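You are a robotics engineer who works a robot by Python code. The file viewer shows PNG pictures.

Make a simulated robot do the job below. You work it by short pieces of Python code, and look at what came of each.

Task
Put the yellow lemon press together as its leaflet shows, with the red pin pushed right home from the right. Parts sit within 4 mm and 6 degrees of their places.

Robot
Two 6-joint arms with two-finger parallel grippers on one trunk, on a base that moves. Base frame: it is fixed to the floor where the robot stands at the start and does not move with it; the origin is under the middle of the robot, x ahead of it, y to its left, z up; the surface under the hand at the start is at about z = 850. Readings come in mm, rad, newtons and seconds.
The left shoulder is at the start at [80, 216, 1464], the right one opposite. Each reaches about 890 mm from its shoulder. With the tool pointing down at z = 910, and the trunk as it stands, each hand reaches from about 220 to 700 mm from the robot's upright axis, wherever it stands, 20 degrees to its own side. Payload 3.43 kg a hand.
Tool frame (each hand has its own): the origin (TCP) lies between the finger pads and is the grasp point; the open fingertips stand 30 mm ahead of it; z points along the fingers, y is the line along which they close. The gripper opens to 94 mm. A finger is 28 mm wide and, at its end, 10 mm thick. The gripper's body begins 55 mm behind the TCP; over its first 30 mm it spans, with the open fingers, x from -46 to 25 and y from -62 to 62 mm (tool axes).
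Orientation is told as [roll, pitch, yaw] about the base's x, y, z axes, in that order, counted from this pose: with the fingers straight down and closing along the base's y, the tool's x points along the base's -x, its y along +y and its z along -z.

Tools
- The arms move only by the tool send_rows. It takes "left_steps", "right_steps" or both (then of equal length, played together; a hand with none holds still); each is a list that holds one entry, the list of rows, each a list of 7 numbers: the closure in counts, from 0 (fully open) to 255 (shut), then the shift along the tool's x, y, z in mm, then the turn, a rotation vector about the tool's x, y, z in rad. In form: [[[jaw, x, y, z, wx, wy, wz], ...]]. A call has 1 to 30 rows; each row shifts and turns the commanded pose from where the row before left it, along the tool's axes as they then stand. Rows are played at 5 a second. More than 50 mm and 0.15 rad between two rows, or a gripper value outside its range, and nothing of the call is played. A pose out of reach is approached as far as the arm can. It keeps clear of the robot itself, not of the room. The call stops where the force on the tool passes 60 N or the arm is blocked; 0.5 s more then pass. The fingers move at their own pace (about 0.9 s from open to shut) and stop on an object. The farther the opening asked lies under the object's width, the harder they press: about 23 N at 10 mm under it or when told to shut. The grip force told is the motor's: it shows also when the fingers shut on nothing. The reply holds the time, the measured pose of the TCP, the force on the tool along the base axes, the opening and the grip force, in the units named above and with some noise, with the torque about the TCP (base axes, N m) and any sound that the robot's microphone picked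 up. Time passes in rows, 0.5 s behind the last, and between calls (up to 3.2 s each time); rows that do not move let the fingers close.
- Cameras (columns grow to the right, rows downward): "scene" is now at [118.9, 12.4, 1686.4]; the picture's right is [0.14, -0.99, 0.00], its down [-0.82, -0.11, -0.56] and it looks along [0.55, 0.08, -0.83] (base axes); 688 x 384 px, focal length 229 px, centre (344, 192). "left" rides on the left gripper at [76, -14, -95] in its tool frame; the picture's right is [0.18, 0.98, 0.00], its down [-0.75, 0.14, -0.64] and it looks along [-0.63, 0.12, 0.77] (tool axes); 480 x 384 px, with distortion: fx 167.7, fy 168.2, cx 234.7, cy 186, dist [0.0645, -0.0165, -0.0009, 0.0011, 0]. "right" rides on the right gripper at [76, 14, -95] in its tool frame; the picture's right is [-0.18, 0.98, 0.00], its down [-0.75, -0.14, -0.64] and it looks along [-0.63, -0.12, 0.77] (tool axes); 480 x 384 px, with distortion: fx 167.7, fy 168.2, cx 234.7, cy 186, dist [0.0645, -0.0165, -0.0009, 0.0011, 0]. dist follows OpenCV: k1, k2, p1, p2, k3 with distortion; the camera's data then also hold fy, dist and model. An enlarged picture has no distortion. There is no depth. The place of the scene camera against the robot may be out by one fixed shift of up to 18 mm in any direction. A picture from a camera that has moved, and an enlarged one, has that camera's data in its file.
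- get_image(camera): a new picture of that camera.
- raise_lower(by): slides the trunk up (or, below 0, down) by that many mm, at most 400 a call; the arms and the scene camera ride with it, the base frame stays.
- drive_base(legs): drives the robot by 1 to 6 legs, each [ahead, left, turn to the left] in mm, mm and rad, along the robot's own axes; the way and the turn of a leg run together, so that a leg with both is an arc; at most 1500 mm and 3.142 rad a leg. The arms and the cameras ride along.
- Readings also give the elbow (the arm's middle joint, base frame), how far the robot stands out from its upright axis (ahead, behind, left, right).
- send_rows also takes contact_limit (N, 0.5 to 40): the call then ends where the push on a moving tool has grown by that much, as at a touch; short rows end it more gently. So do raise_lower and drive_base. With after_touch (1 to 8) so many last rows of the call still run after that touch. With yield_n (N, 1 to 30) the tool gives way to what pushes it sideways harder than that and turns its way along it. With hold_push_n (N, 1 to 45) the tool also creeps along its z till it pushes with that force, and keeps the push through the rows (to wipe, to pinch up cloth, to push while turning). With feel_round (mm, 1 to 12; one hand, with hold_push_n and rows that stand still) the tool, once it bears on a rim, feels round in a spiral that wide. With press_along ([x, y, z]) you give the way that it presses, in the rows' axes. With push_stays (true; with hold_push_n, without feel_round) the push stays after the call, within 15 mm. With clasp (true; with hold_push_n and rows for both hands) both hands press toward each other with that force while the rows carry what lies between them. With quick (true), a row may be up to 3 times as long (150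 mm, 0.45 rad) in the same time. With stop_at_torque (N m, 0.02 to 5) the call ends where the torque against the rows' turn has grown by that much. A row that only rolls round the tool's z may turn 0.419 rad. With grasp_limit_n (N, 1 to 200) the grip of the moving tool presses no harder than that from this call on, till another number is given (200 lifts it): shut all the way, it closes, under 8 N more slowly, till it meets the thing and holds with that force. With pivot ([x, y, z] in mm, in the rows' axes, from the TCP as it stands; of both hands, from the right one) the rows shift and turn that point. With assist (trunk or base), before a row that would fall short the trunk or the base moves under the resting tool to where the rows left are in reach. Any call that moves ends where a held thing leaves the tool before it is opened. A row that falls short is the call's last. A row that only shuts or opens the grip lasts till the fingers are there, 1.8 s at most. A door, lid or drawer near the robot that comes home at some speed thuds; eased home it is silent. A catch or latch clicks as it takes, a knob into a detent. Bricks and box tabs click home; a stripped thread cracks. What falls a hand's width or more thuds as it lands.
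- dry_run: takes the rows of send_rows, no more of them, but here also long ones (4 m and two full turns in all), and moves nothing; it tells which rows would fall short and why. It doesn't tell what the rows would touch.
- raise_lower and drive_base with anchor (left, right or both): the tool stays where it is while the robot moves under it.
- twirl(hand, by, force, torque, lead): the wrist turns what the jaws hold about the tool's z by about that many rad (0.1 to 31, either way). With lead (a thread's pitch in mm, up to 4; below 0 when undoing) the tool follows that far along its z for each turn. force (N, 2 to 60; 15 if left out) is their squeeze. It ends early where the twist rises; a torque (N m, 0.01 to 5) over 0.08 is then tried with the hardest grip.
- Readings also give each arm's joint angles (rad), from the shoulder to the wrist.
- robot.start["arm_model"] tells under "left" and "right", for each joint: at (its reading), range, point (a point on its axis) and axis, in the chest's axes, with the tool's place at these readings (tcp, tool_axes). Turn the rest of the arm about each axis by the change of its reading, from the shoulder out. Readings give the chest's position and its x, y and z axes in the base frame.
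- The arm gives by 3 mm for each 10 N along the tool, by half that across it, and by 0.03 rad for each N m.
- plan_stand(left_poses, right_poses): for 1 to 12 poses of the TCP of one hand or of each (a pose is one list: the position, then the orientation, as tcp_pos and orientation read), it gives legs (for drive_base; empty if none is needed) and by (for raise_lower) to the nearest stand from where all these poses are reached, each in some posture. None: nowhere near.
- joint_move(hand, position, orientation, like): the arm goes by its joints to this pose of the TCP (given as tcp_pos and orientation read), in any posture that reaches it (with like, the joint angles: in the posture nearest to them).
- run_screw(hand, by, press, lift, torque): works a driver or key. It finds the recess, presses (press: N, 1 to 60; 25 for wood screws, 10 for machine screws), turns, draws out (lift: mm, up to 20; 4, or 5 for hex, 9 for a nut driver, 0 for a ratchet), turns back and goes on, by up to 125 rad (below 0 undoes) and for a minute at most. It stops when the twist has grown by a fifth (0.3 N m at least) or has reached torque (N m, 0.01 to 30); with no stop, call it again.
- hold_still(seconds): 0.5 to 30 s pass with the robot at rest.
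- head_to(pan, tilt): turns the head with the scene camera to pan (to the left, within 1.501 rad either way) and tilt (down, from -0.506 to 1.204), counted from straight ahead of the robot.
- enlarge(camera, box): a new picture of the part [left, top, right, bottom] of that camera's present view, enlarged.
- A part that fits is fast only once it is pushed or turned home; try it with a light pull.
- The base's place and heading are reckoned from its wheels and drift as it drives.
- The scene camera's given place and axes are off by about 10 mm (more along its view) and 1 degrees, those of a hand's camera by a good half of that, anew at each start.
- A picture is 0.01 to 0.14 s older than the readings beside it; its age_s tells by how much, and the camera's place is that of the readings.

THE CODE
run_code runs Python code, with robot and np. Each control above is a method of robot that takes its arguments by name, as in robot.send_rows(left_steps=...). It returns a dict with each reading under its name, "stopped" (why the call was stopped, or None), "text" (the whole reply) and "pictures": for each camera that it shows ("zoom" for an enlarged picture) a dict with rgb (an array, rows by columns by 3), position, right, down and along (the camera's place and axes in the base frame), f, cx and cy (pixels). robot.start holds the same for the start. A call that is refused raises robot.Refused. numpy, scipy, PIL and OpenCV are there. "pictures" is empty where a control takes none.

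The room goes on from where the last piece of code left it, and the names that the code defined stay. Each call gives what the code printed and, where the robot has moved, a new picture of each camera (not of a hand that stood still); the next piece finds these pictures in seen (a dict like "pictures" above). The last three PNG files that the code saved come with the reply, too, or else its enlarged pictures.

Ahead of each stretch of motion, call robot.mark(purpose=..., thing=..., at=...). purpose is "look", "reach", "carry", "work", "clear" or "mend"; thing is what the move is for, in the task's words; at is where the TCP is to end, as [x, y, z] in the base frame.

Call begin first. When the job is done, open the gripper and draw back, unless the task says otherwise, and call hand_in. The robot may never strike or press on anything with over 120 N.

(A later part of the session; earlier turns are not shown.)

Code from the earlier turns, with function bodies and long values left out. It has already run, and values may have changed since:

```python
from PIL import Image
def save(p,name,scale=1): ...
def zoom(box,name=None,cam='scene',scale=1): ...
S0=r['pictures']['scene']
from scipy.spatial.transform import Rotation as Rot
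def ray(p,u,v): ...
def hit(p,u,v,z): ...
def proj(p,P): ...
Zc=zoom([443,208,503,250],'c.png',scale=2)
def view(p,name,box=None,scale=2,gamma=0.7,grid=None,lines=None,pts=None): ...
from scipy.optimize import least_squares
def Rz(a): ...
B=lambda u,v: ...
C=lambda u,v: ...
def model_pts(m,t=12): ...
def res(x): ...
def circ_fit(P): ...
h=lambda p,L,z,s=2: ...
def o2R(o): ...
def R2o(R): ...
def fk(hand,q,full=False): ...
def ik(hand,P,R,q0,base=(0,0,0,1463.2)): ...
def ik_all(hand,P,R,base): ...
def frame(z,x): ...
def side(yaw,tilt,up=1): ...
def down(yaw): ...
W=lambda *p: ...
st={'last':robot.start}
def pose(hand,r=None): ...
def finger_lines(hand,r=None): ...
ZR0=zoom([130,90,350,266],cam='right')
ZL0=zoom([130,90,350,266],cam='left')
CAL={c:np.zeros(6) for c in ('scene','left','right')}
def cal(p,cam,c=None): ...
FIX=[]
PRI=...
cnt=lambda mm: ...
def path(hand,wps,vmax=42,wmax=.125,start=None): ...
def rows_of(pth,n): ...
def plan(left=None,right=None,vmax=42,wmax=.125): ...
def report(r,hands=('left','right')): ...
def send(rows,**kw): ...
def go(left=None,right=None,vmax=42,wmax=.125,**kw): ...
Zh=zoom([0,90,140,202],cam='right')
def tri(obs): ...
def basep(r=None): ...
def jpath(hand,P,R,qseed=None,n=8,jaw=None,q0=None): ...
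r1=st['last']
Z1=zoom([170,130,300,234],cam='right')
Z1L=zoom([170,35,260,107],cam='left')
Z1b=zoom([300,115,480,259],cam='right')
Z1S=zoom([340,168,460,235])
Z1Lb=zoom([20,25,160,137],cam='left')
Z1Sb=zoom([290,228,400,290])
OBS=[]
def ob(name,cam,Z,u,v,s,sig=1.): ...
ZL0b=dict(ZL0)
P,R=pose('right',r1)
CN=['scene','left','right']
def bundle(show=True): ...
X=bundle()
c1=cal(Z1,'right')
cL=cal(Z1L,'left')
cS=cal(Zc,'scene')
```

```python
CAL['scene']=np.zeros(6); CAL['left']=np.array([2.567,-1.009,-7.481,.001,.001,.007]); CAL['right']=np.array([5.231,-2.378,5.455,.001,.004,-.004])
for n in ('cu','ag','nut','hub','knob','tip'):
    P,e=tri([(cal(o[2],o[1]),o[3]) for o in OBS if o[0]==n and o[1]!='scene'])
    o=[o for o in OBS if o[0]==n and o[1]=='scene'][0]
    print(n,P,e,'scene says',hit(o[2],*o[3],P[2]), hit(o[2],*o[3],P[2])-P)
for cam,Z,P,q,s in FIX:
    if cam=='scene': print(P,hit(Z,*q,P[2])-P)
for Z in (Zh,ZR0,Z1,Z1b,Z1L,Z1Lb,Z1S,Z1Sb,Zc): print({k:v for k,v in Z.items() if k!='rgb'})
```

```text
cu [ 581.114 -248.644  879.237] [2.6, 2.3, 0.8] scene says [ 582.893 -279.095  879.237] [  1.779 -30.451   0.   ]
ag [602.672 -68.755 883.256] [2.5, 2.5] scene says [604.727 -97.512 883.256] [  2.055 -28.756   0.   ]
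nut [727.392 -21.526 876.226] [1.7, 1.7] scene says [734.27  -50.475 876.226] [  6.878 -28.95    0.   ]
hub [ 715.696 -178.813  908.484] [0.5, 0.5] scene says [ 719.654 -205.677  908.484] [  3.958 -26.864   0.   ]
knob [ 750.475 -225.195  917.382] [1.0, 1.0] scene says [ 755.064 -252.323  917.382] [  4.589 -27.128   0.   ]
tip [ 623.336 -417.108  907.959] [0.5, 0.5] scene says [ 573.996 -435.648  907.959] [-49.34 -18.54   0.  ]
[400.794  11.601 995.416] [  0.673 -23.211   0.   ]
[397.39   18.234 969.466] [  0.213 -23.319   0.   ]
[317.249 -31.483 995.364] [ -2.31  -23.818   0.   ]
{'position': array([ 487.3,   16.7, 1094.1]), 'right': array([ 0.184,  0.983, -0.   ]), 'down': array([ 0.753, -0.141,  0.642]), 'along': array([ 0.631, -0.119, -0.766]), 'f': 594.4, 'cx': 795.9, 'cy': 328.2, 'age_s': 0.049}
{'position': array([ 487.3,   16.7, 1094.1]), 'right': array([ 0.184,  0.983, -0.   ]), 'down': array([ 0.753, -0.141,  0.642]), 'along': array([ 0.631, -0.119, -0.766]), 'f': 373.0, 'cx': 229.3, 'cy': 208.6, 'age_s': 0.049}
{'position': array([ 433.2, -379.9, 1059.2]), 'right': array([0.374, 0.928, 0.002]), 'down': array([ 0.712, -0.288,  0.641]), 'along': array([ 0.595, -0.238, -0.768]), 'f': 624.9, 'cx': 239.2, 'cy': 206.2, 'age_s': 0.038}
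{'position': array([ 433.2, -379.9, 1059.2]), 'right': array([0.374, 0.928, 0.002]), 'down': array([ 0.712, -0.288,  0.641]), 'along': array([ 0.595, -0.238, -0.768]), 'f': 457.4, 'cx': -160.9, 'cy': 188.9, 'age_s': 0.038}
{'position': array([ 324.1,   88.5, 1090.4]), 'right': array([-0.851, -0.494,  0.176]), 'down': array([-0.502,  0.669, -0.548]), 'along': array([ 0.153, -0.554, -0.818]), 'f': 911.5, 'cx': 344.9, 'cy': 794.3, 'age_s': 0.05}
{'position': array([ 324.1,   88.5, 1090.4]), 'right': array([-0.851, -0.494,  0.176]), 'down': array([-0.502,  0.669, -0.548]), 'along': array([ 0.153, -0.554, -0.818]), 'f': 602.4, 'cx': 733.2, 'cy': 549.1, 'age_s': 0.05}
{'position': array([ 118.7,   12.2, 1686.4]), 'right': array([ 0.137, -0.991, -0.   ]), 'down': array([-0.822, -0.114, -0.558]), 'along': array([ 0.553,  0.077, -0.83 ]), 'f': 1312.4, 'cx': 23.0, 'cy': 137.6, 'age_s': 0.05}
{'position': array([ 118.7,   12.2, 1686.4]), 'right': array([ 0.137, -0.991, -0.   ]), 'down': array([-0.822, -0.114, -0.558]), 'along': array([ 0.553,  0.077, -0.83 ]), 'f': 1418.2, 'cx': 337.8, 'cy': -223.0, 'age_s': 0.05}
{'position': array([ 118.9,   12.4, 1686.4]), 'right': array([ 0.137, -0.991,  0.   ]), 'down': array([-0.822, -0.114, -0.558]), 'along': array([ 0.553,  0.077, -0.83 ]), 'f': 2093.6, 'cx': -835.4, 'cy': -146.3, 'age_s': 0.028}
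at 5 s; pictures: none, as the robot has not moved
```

```python
OBS[:]=[o for o in OBS if not (o[0]=='tip' and o[1]=='scene')]
X=bundle(); print(X)
c1=cal(Z1,'right'); cL=cal(Z1L,'left')
T2=lambda a,b:tri([(c1,np.array(a)/2.5),(cL,np.array(b)/2.5)])
print('handle outer top corners',T2((738,318),(908,476)),T2((640,338),(946,460)))
print('inner',T2((782,499),(795,410)),T2((680,516),(835,396)))
print('outer bottom',T2((740,274),(900,529)))
print('table',tri([(cal(Z1S,'scene'),(805/2,410/2)),(cal(Z1Lb,'left'),(1080/2.5,597/2.5)),(cal(Z1b,'right'),(908/2.5,310/2.5))]))
for z in (864,868,872):
    print(z,circ_fit(h(c1,[(485,680),(520,570),(600,503),(660,476),(800,452),(880,457),(540,780),(680,860),(900,848)],z,2.5)),circ_fit(h(cL,[(420,320),(450,275),(530,256),(450,375),(540,432),(680,466),(780,462),(850,370),(800,320)],z,2.5)))
Z1n=zoom([170,130,300,234],cam='right'); view(Z1n,'a.png',scale=2.5,grid=40)
Zc2=zoom([440,190,520,245]); view(Zc2,'b.png',scale=1.5)
S1=robot.get_image(camera='scene')['pictures']['scene']
Image.fromarray(np.clip(np.abs(S1['rgb'].astype(int)-S0['rgb'])*3,0,255).astype(np.uint8)).resize((1376,768)).save('c.png')
print(r1['text'])
```

```text
scene [-5.071  1.671 11.011] [  4.024 -21.682   4.659]
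left [ 3.323 -1.26  -9.302] [-5.596 -1.962  0.066]
right [ 3.784 -2.385  4.329] [ 0.844  6.598 -8.924]
rms 0.28354727955699266 max 0.8900557007625773 fix [ 2.  -0.1  2.2  0.   1.3  0.8  0.7 -0.2  0.4 -0.6  0.8 -2.1 -0.2 -0.1 -0.8  0.4 -0.6  1.  -0.3  0.9 -1.  -0.3 -2.  -0.4 -1.5 -0.6 -2.5 -0.2]
{'ag': array([605.841, -70.039, 879.074]), 'cu': array([ 581.486, -247.819,  878.51 ]), 'hub': array([ 717.152, -175.683,  906.459]), 'knob': array([ 752.816, -222.123,  914.895]), 'nut': array([738.495, -22.324, 867.558]), 's0': array([ 353.366,   83.659, 1032.812]), 's1': array([ 337.699,   75.677, 1033.291]), 's2': array([ 300.217,   55.805, 1031.893]), 's3': array([ 284.755,   47.652, 1031.821]), 'tip': array([ 628.129, -418.723,  903.555])}
handle outer top corners (array([ 549.255, -400.486,  875.232]), [0.0, 0.0]) (array([ 547.264, -413.894,  875.414]), [0.0, 0.0])
inner (array([ 580.491, -404.069,  876.15 ]), [0.3, 0.3]) (array([ 578.987, -419.323,  875.311]), [0.1, 0.1])
outer bottom (array([ 548.561, -399.315,  865.329]), [0.1, 0.1])
table (array([ 653.572, -167.191,  849.034]), [0.2, 0.2, 0.2])
864 (array([ 630.814, -417.849]), np.float64(51.523199013130245)) (array([ 630.693, -423.198]), np.float64(50.50200990389149))
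868 (array([ 626.71 , -416.985]), np.float64(50.44052904618616)) (array([ 625.419, -414.454]), np.float64(49.64343671696018))
872 (array([ 622.606, -416.121]), np.float64(49.35785907923658)) (array([ 620.146, -405.709]), np.float64(48.78486353003272))
clock: 4.9
left_tcp_pos: [344.1, 19.0, 990.7]
left_orientation: [-0.002, 1.291, 2.045]
left_contact_force: [-0.5, 0.2, -0.4]
left_ft_torque: [0.0, -0.01, 0.02]
left_opening: 93.8
left_finger_force: 0.0
left_joint angles: [-0.117, -0.48, 0.0, 1.92, 1.321, -0.967, 1.604]
left_elbow: [-52.4, 234.5, 1124.4]
right_tcp_pos: [504.8, -410.0, 965.0]
right_orientation: [0.003, 0.002, -0.197]
right_contact_force: [0.1, 0.3, 0.4]
right_ft_torque: [0.0, -0.01, 0.01]
right_opening: 56.2
right_finger_force: 0.0
right_joint angles: [0.428, 0.321, 0.0, 1.487, 0.002, -1.81, -0.229]
right_elbow: [215.4, -274.9, 1132.2]
left joints allow a turn about the tool's z of: [4.538, -1.396]
right joints allow a turn about the tool's z of: [3.142, -2.793]
trunk travel left (down, up): [-795.0, 45.0]
robot x, y, heading: [-0.2, 3.6, 0.001]
stands out: [555.0, 332.0, 304.0, 461.0]
chest position: [-0.1, -0.4, 1463.2]
chest axes: [[1.0, 0.0, -0.0001], [0.0, 1.0, 0.0], [0.0001, 0.0, 1.0]]
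head pan, tilt: [0.138, 0.979]
at 5 s; pictures: a.png, b.png, c.png
```

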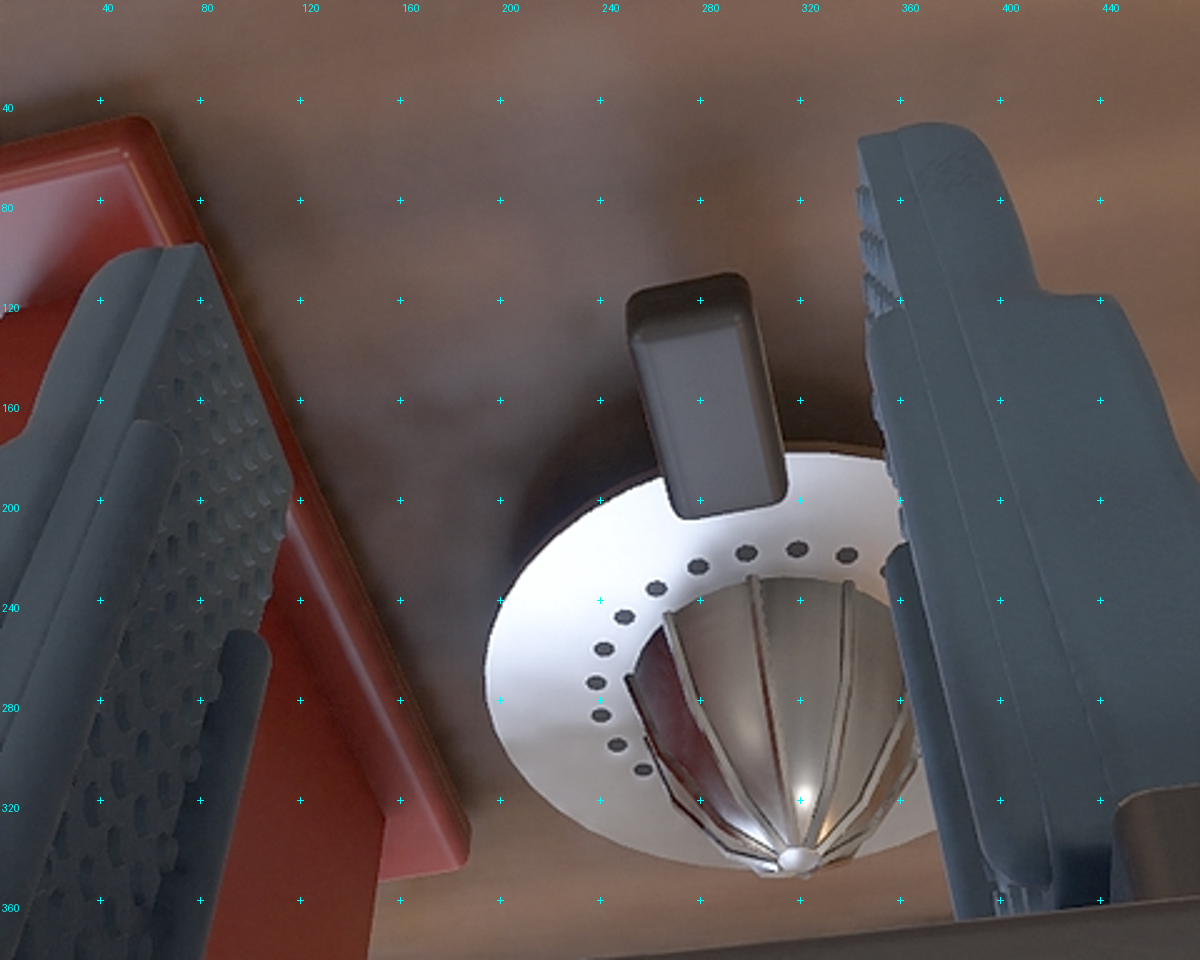

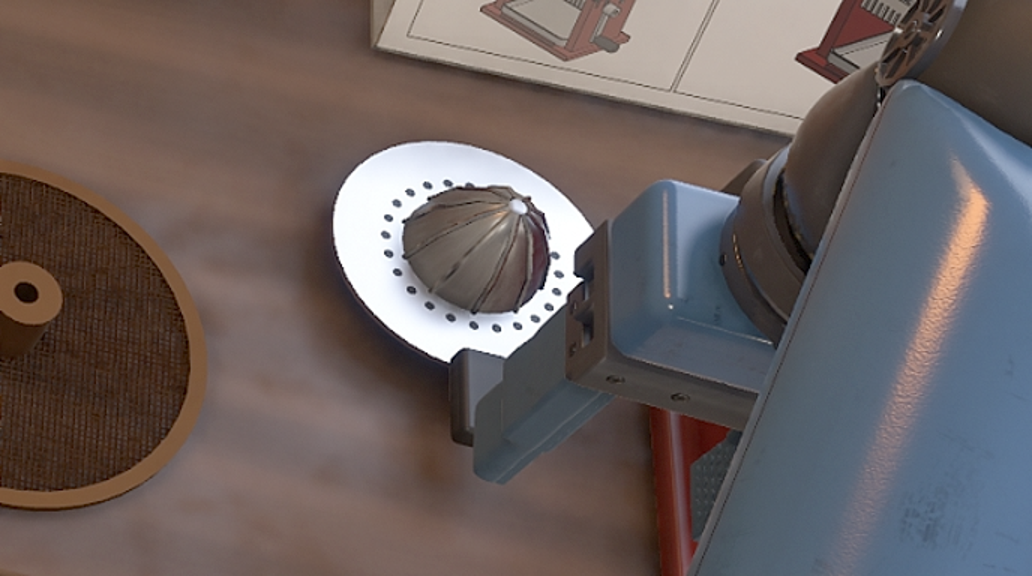

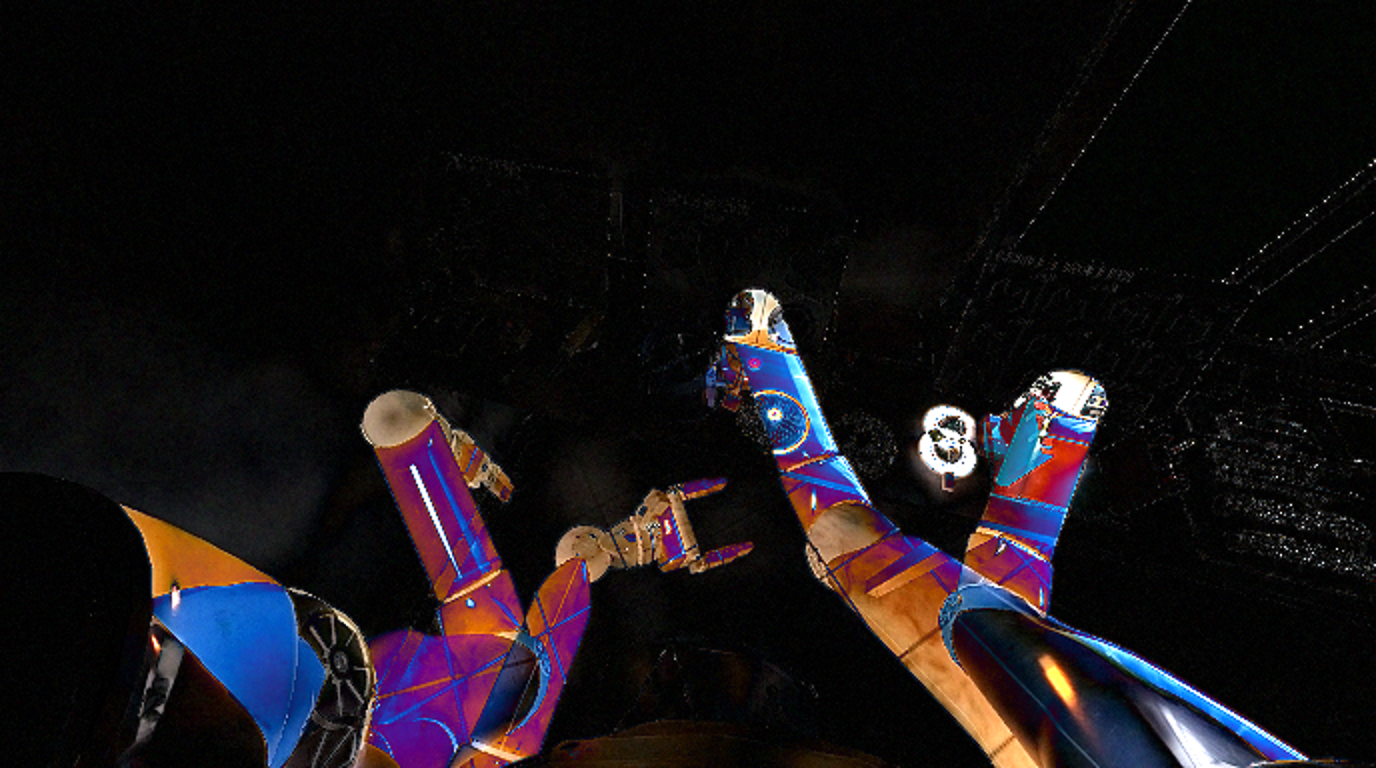

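```python
robot.mark(purpose='reach',thing='cone strainer of the lemon press',at=[560.4,-408.8,890])
r=go(right=[([554,-408.8,925],down(-.13),cnt(44)),([560.4,-408.8,890],None)],vmax=25)
r2=r
Z2=zoom([170,130,310,242],cam='right'); view(cal(Z2,'right'),'a.png',scale=2.5,grid=40,lines=finger_lines('right'))
Z2L=zoom([185,30,265,94],cam='left'); view(cal(Z2L,'left'),'b.png',scale=2.5,grid=40,lines=finger_lines('right'))
```

```text
stopped: None | t 6.4 | chest [0.4, -0.4, 1463.2]
right [560.6, -408.3, 890.1] [-0.003, -0.005, -0.133] F [0.3, 0.8, -0.1] T [0.01, 0.0, 0.0] open 43.7 0.1 q [0.38, 0.49, 0.0, 0.988, -0.002, -1.475, -0.246]
right joints allow a turn about the tool's z of [3.142, -2.618]
at 6 s; pictures: scene, right, a.png, b.png
```

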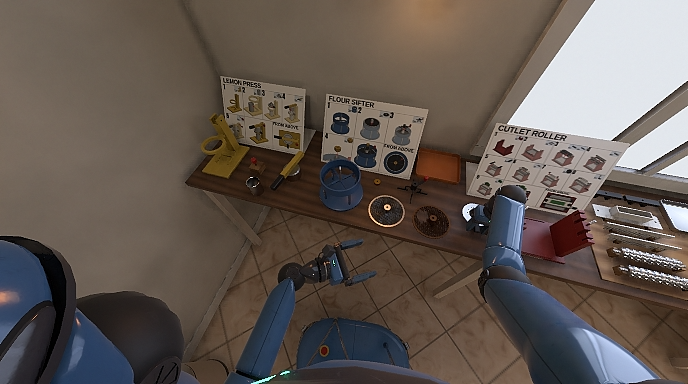

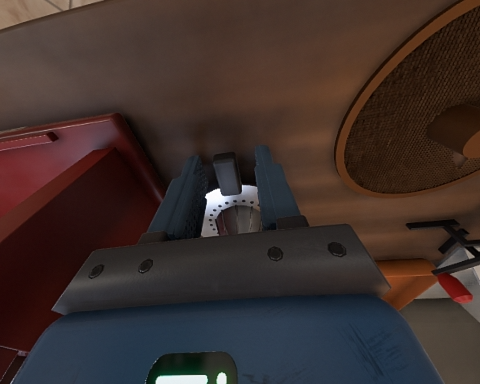

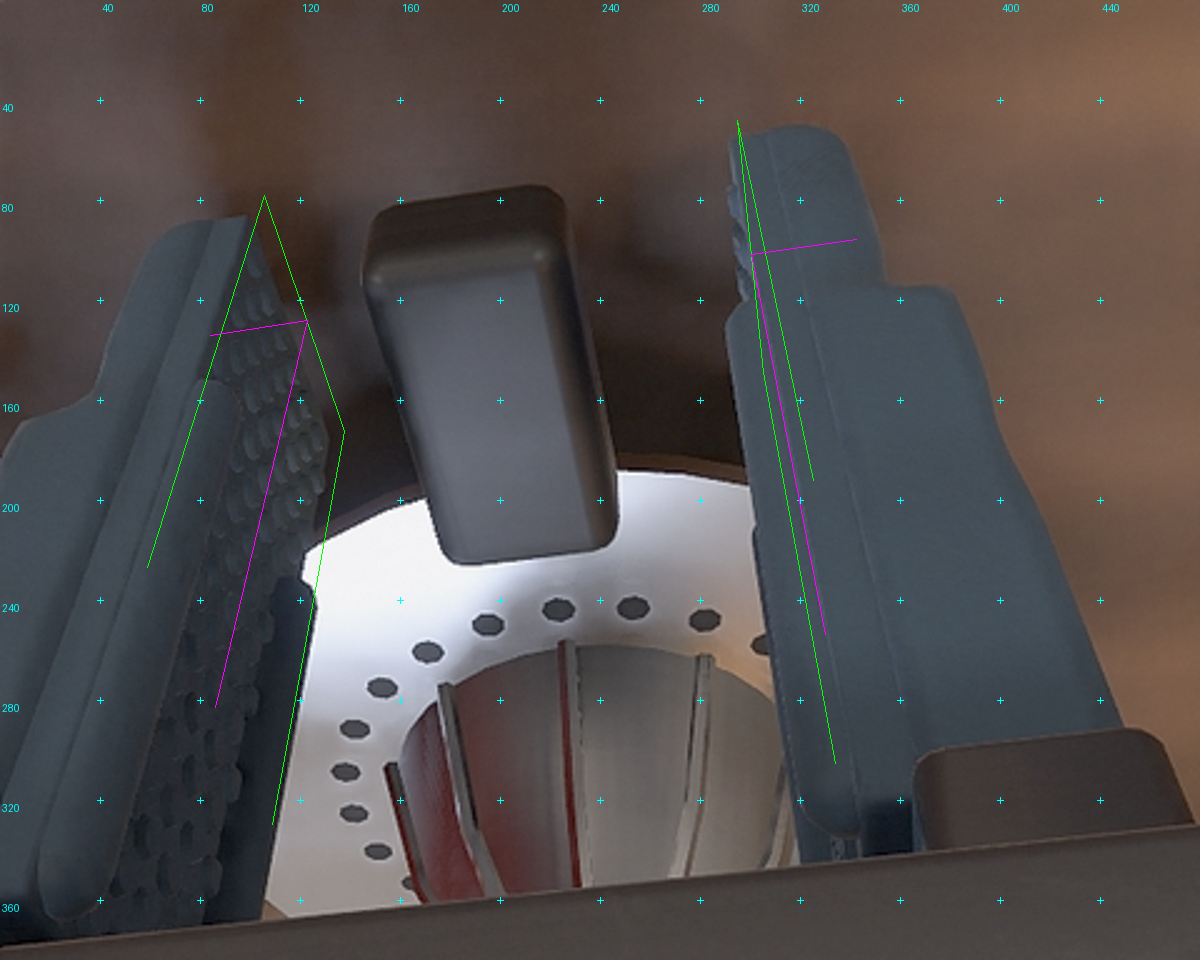

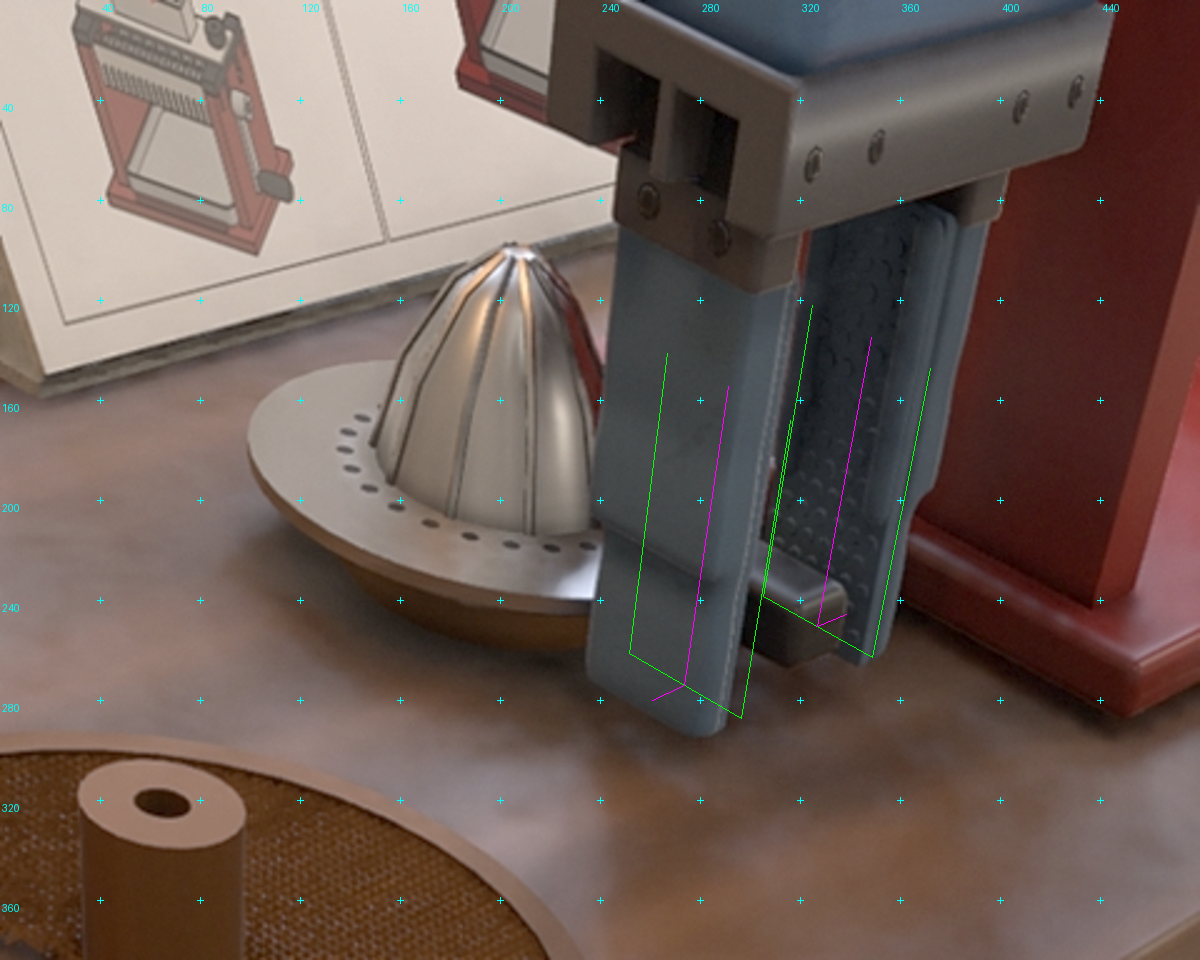

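```python
r=send({'right_steps':[[[255,0,0,0,0,0,0]]]})
r3=r
Z3=zoom([170,130,310,242],cam='right'); view(cal(Z3,'right'),'a.png',scale=2,grid=40)
Zsf=zoom([300,150,400,215]); view(Zsf,'b.png',scale=2,grid=40)
cS=cal(S1,'scene')
for n,(u,v) in dict(tab_corner=(370/2,365/2),tab2=(740/2,458/2),stand_fl=(405/2,346/2),stand_fr=(457/2,357/2),stand_br=(499/2,296/2),cup=(517/2,382/2),pinblock=(516/2,338/2),lever=(587/2,352/2),sifter=(682/2,380/2),leaf_r=(608/2,309/2),leaf2=(643/2,325/2)).items(): print(n,hit(cS,u,v,849))
for z in (950,970,990): print(hit(cS,679/2,349/2,z))
```

```text
stopped: None | t 7.3 | chest [-0.2, -0.3, 1463.2]
right [560.0, -408.3, 890.2] [-0.001, -0.003, -0.135] F [-0.5, -0.8, 1.2] T [-0.01, 0.02, -0.01] open 17.6 22.5 q [0.38, 0.49, 0.0, 0.988, -0.002, -1.475, -0.246]
left_mean force [-0.13, 0.22, 0.02]
right_mean force [-0.32, 0.3, 0.34]
right joints allow a turn about the tool's z of [3.142, -2.618]
tab_corner [632.102 845.549 849.   ]
tab2 [515.672 -10.243 849.   ]
stand_fl [695.148 792.381 849.   ]
stand_fr [680.224 655.421 849.   ]
stand_br [880.075 632.103 849.   ]
cup [631.424 492.166 849.   ]
pinblock [752.509 539.407 849.   ]
lever [733.474 360.407 849.   ]
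sifter [684.686 131.131 849.   ]
leaf_r [871.311 344.921 849.   ]
leaf2 [830.964 248.469 849.   ]
[690.645 134.976 950.   ]
[675.007 131.751 970.   ]
[659.368 128.527 990.   ]
at 7 s; pictures: scene, right, a.png, b.png
```

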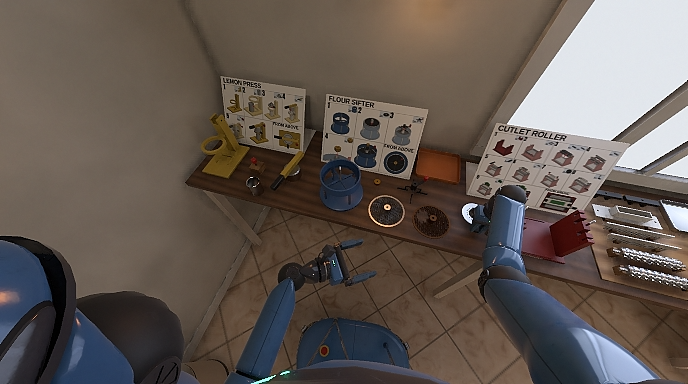

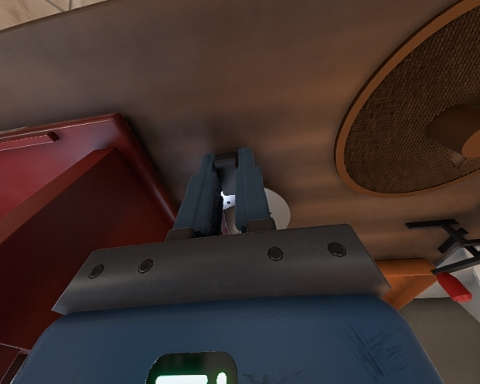

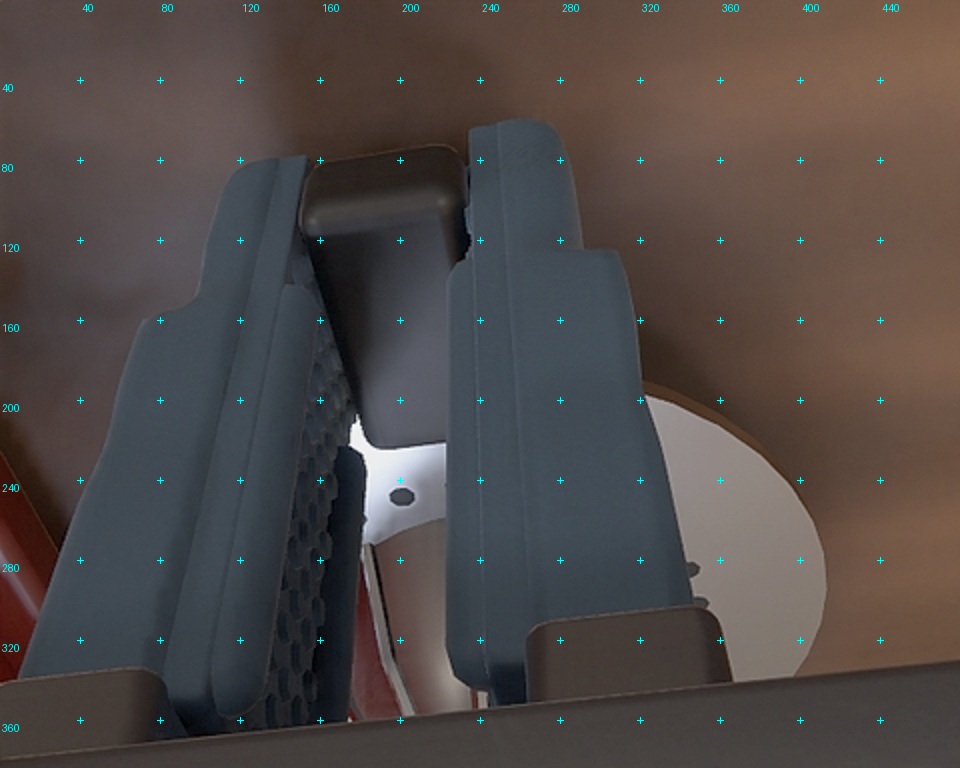

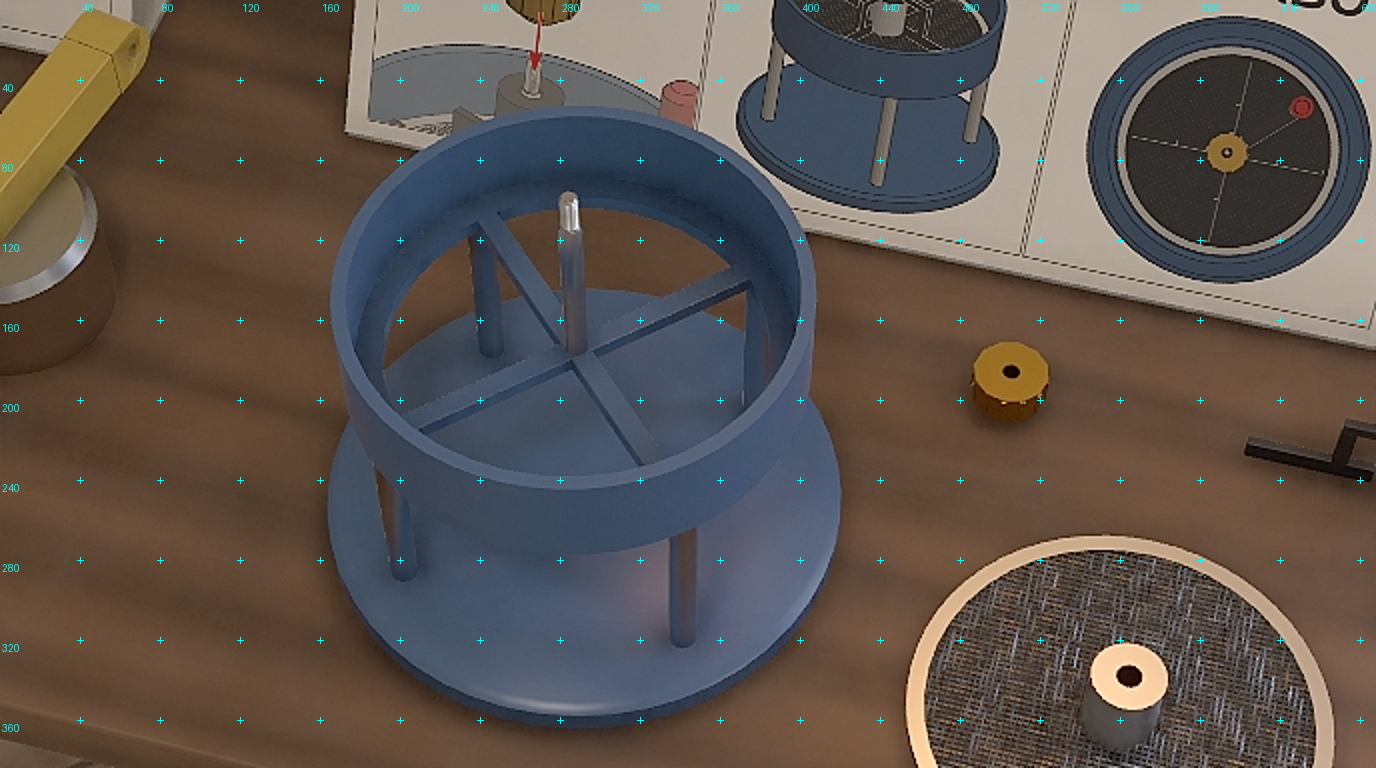

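```python
cZ=cal(Zsf,'scene'); print([hit(cZ,284,97,z) for z in (1000,1010,1020)], circ_fit(h(cZ,[(328,500),(380,635),(580,716),(780,635),(841,500)],857)))
Rc=Rot.from_euler('y',-.25).as_matrix()@down(.9)
rows=plan(right=[([555,-404,945],down(-.13)),([430,-230,1072],Rc)],vmax=36)
t=robot.dry_run(**rows)['text']; print(t)
if 'every row' in t:
    robot.mark(purpose='carry',thing='cone strainer of the lemon press',at=[709,367,1072])
    r=send(rows)
    if r['stopped'] is None and r['right_opening']>12:
        th=.3; V=np.array([[np.sin(th),-(1-np.cos(th))],[1-np.cos(th),np.sin(th)]])/th
        a,l=np.linalg.solve(V,[230,460]); print(a,l)
        r=robot.drive_base(legs=[[float(a),float(l),th]]); st['last']=r; print(r['text'])
```

```text
[array([ 691.05 ,  131.906, 1000.   ]), array([ 682.645,  130.222, 1010.   ]), array([ 674.24 ,  128.538, 1020.   ])] (array([670.892, 128.05 ]), np.float64(93.90605453039923))
every row is in reach
stopped: None | t 9.9 | chest [-0.2, -0.3, 1463.2]
right [430.5, -229.6, 1071.7] [-0.199, -0.147, 0.917] F [-0.7, 0.8, -2.1] T [-0.07, 0.08, -0.02] open 17.6 23.3 q [0.04, -0.019, 0.0, 2.269, 0.003, -2.002, -0.941]
right joints allow a turn about the tool's z of [3.84, -1.92]
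297.27240694285337 422.04481388570656
clock: 13.5
left_tcp_pos: [557.7, 588.3, 989.8]
left_orientation: [-0.005, 1.293, 2.339]
left_contact_force: [0.1, -0.1, 0.1]
left_ft_torque: [0.0, -0.05, 0.03]
left_opening: 93.8
left_finger_force: 0.1
left_joint angles: [-0.117, -0.48, 0.0, 1.92, 1.321, -0.969, 1.602]
left_elbow: [114.2, 673.7, 1126.7]
right_tcp_pos: [713.5, 375.5, 1072.3]
right_orientation: [-0.2, -0.15, 1.214]
right_contact_force: [-0.9, 0.1, -0.8]
right_ft_torque: [-0.09, 0.05, 0.02]
right_opening: 17.6
right_finger_force: 23.4
right_joint angles: [0.045, -0.019, 0.0, 2.269, 0.01, -2.0, -0.939]
right_elbow: [400.4, 290.3, 1099.3]
trunk travel left (down, up): [-795.0, 45.0]
robot x, y, heading: [232.1, 462.8, 0.299]
stands out: [470.0, 403.0, 353.0, 368.0]
chest position: [234.8, 467.0, 1463.3]
chest axes: [[0.9556, 0.2946, -0.0007], [-0.2946, 0.9556, -0.0005], [0.0005, 0.0007, 1.0]]
head pan, tilt: [0.138, 0.979]
at 13 s; pictures: scene, right, left
```

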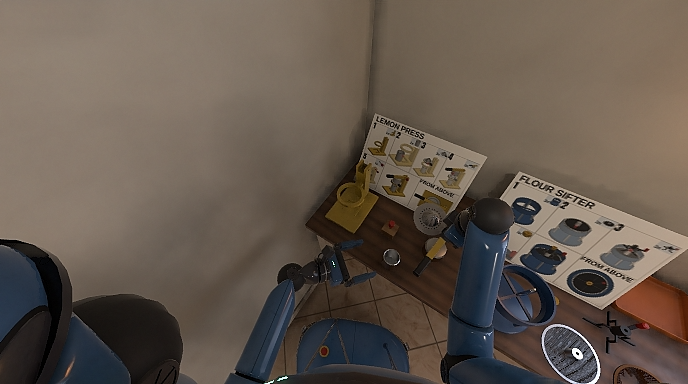

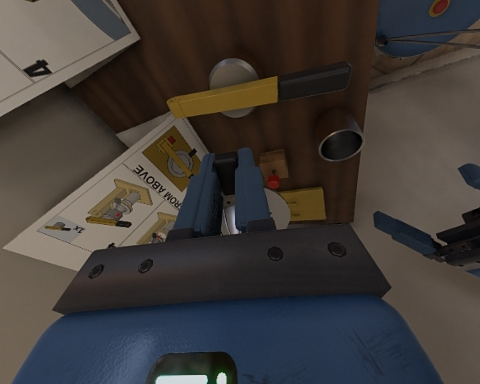

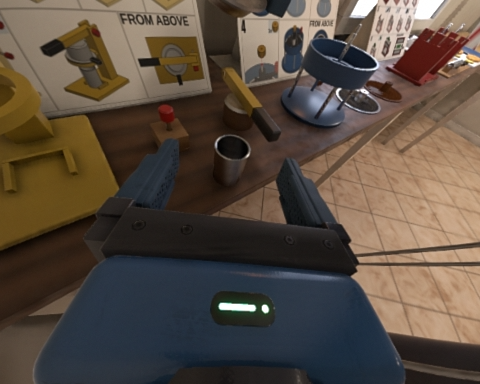

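```python
r4=st['last']
A_S1=zoom([290,160,430,238]); view(A_S1,'a.png',box=[150,0,470,384],scale=3,grid=20)
A_S2=zoom([360,212,472,280]); view(A_S2,'b.png',box=[100,0,600,384],scale=2.7,grid=20)
A_L1=zoom([145,60,305,188],cam='left'); view(A_L1,'c.png',scale=2.5,grid=40)
```

```text
at 13 s; pictures: a.png, b.png, c.png
```

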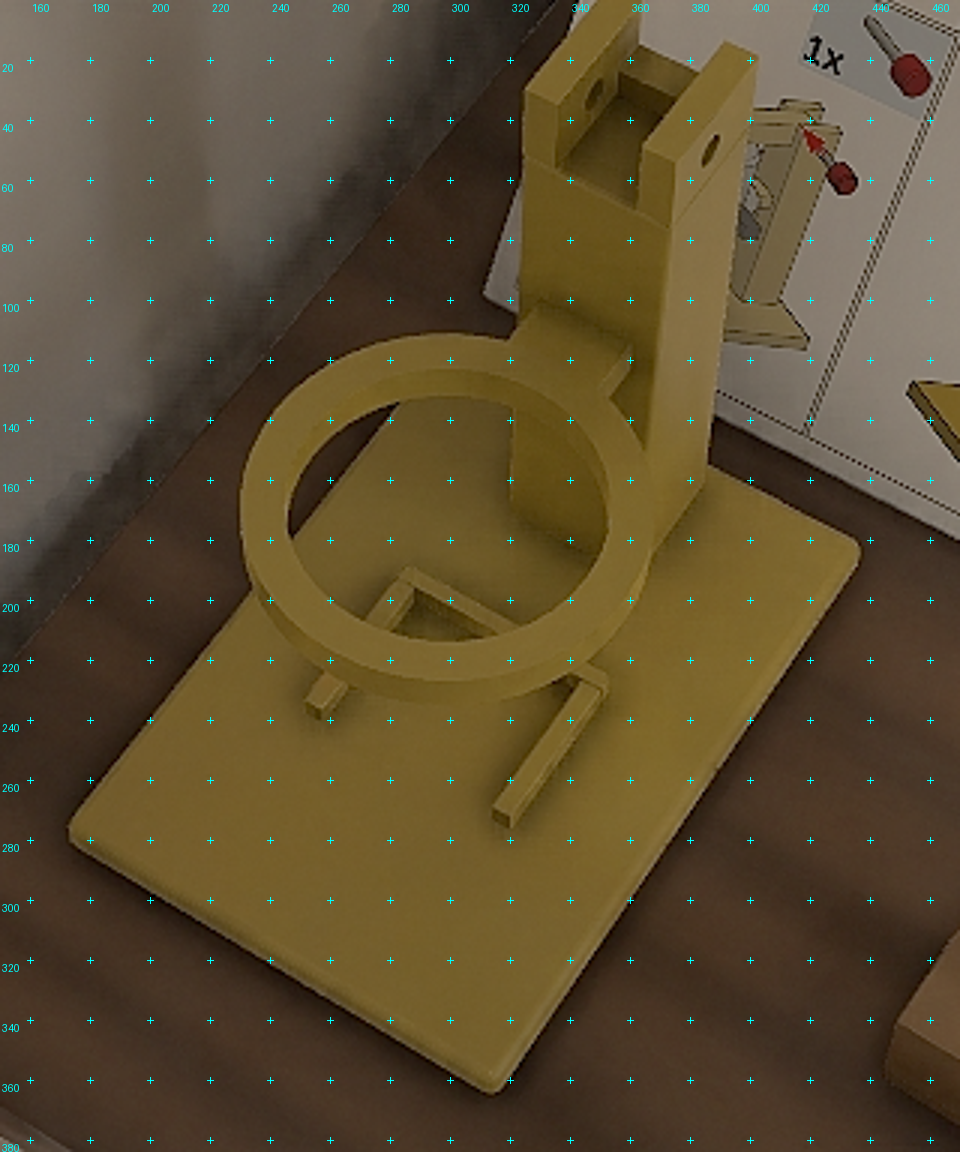

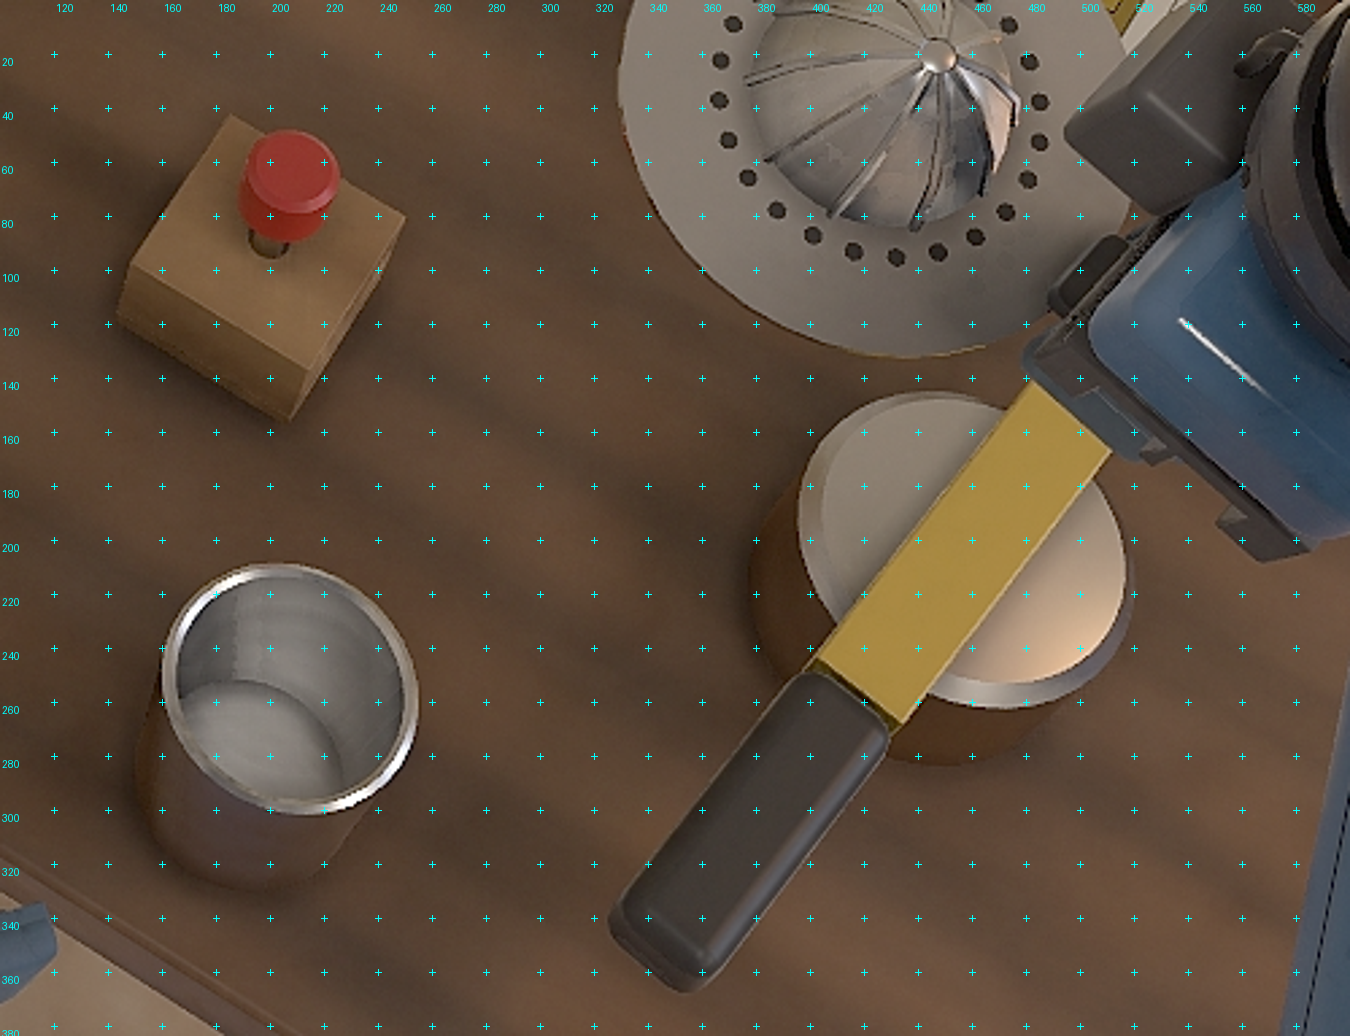

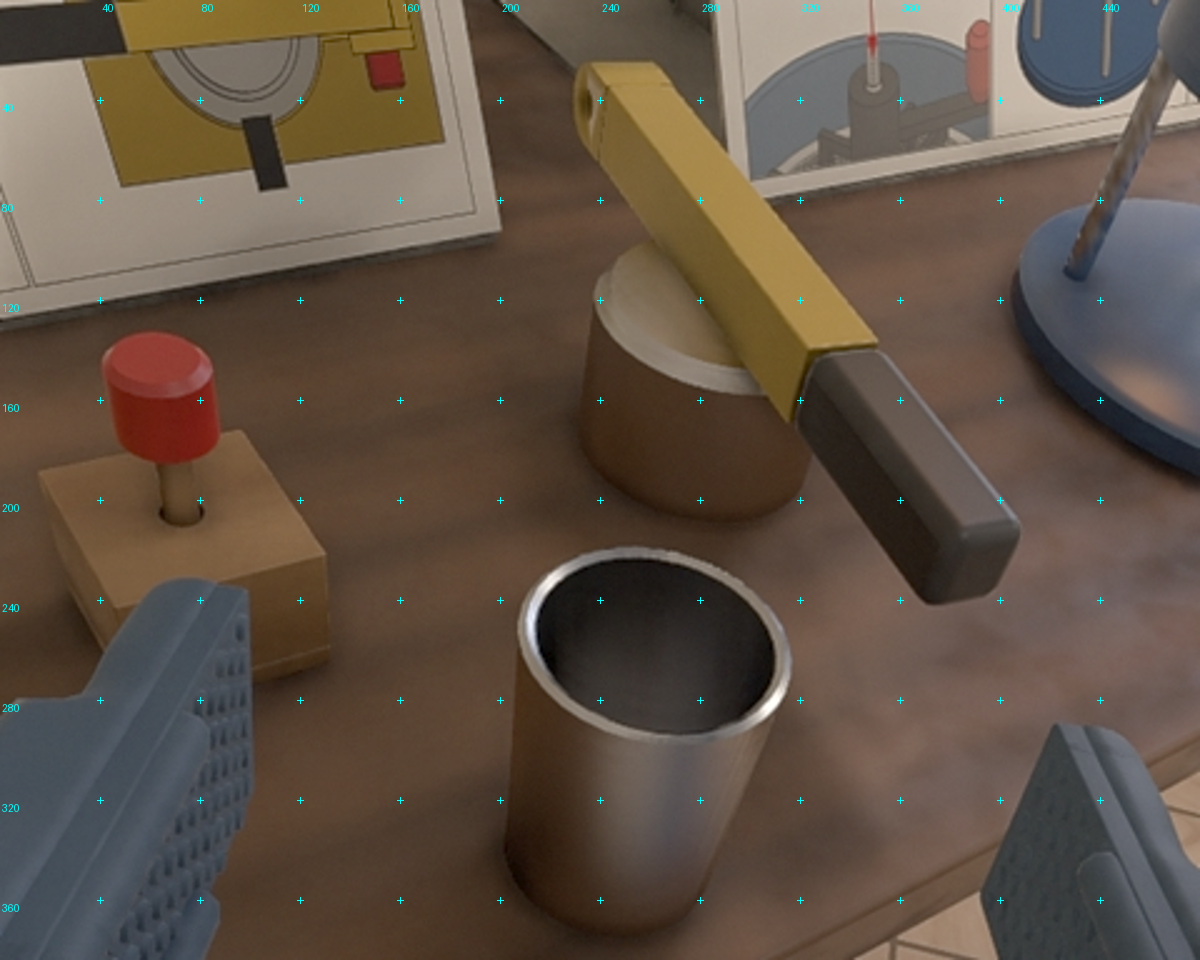

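```python
A_L2=zoom([0,100,150,220],cam='left'); view(A_L2,'a.png',scale=2.5,grid=40)
A_R1=zoom([160,20,360,180],cam='right'); view(A_R1,'b.png',scale=2.5,grid=40)
A_R2=zoom([235,105,385,225],cam='right'); view(A_R2,'c.png',scale=2.5,grid=40)
```

```text
at 13 s; pictures: a.png, b.png, c.png
```

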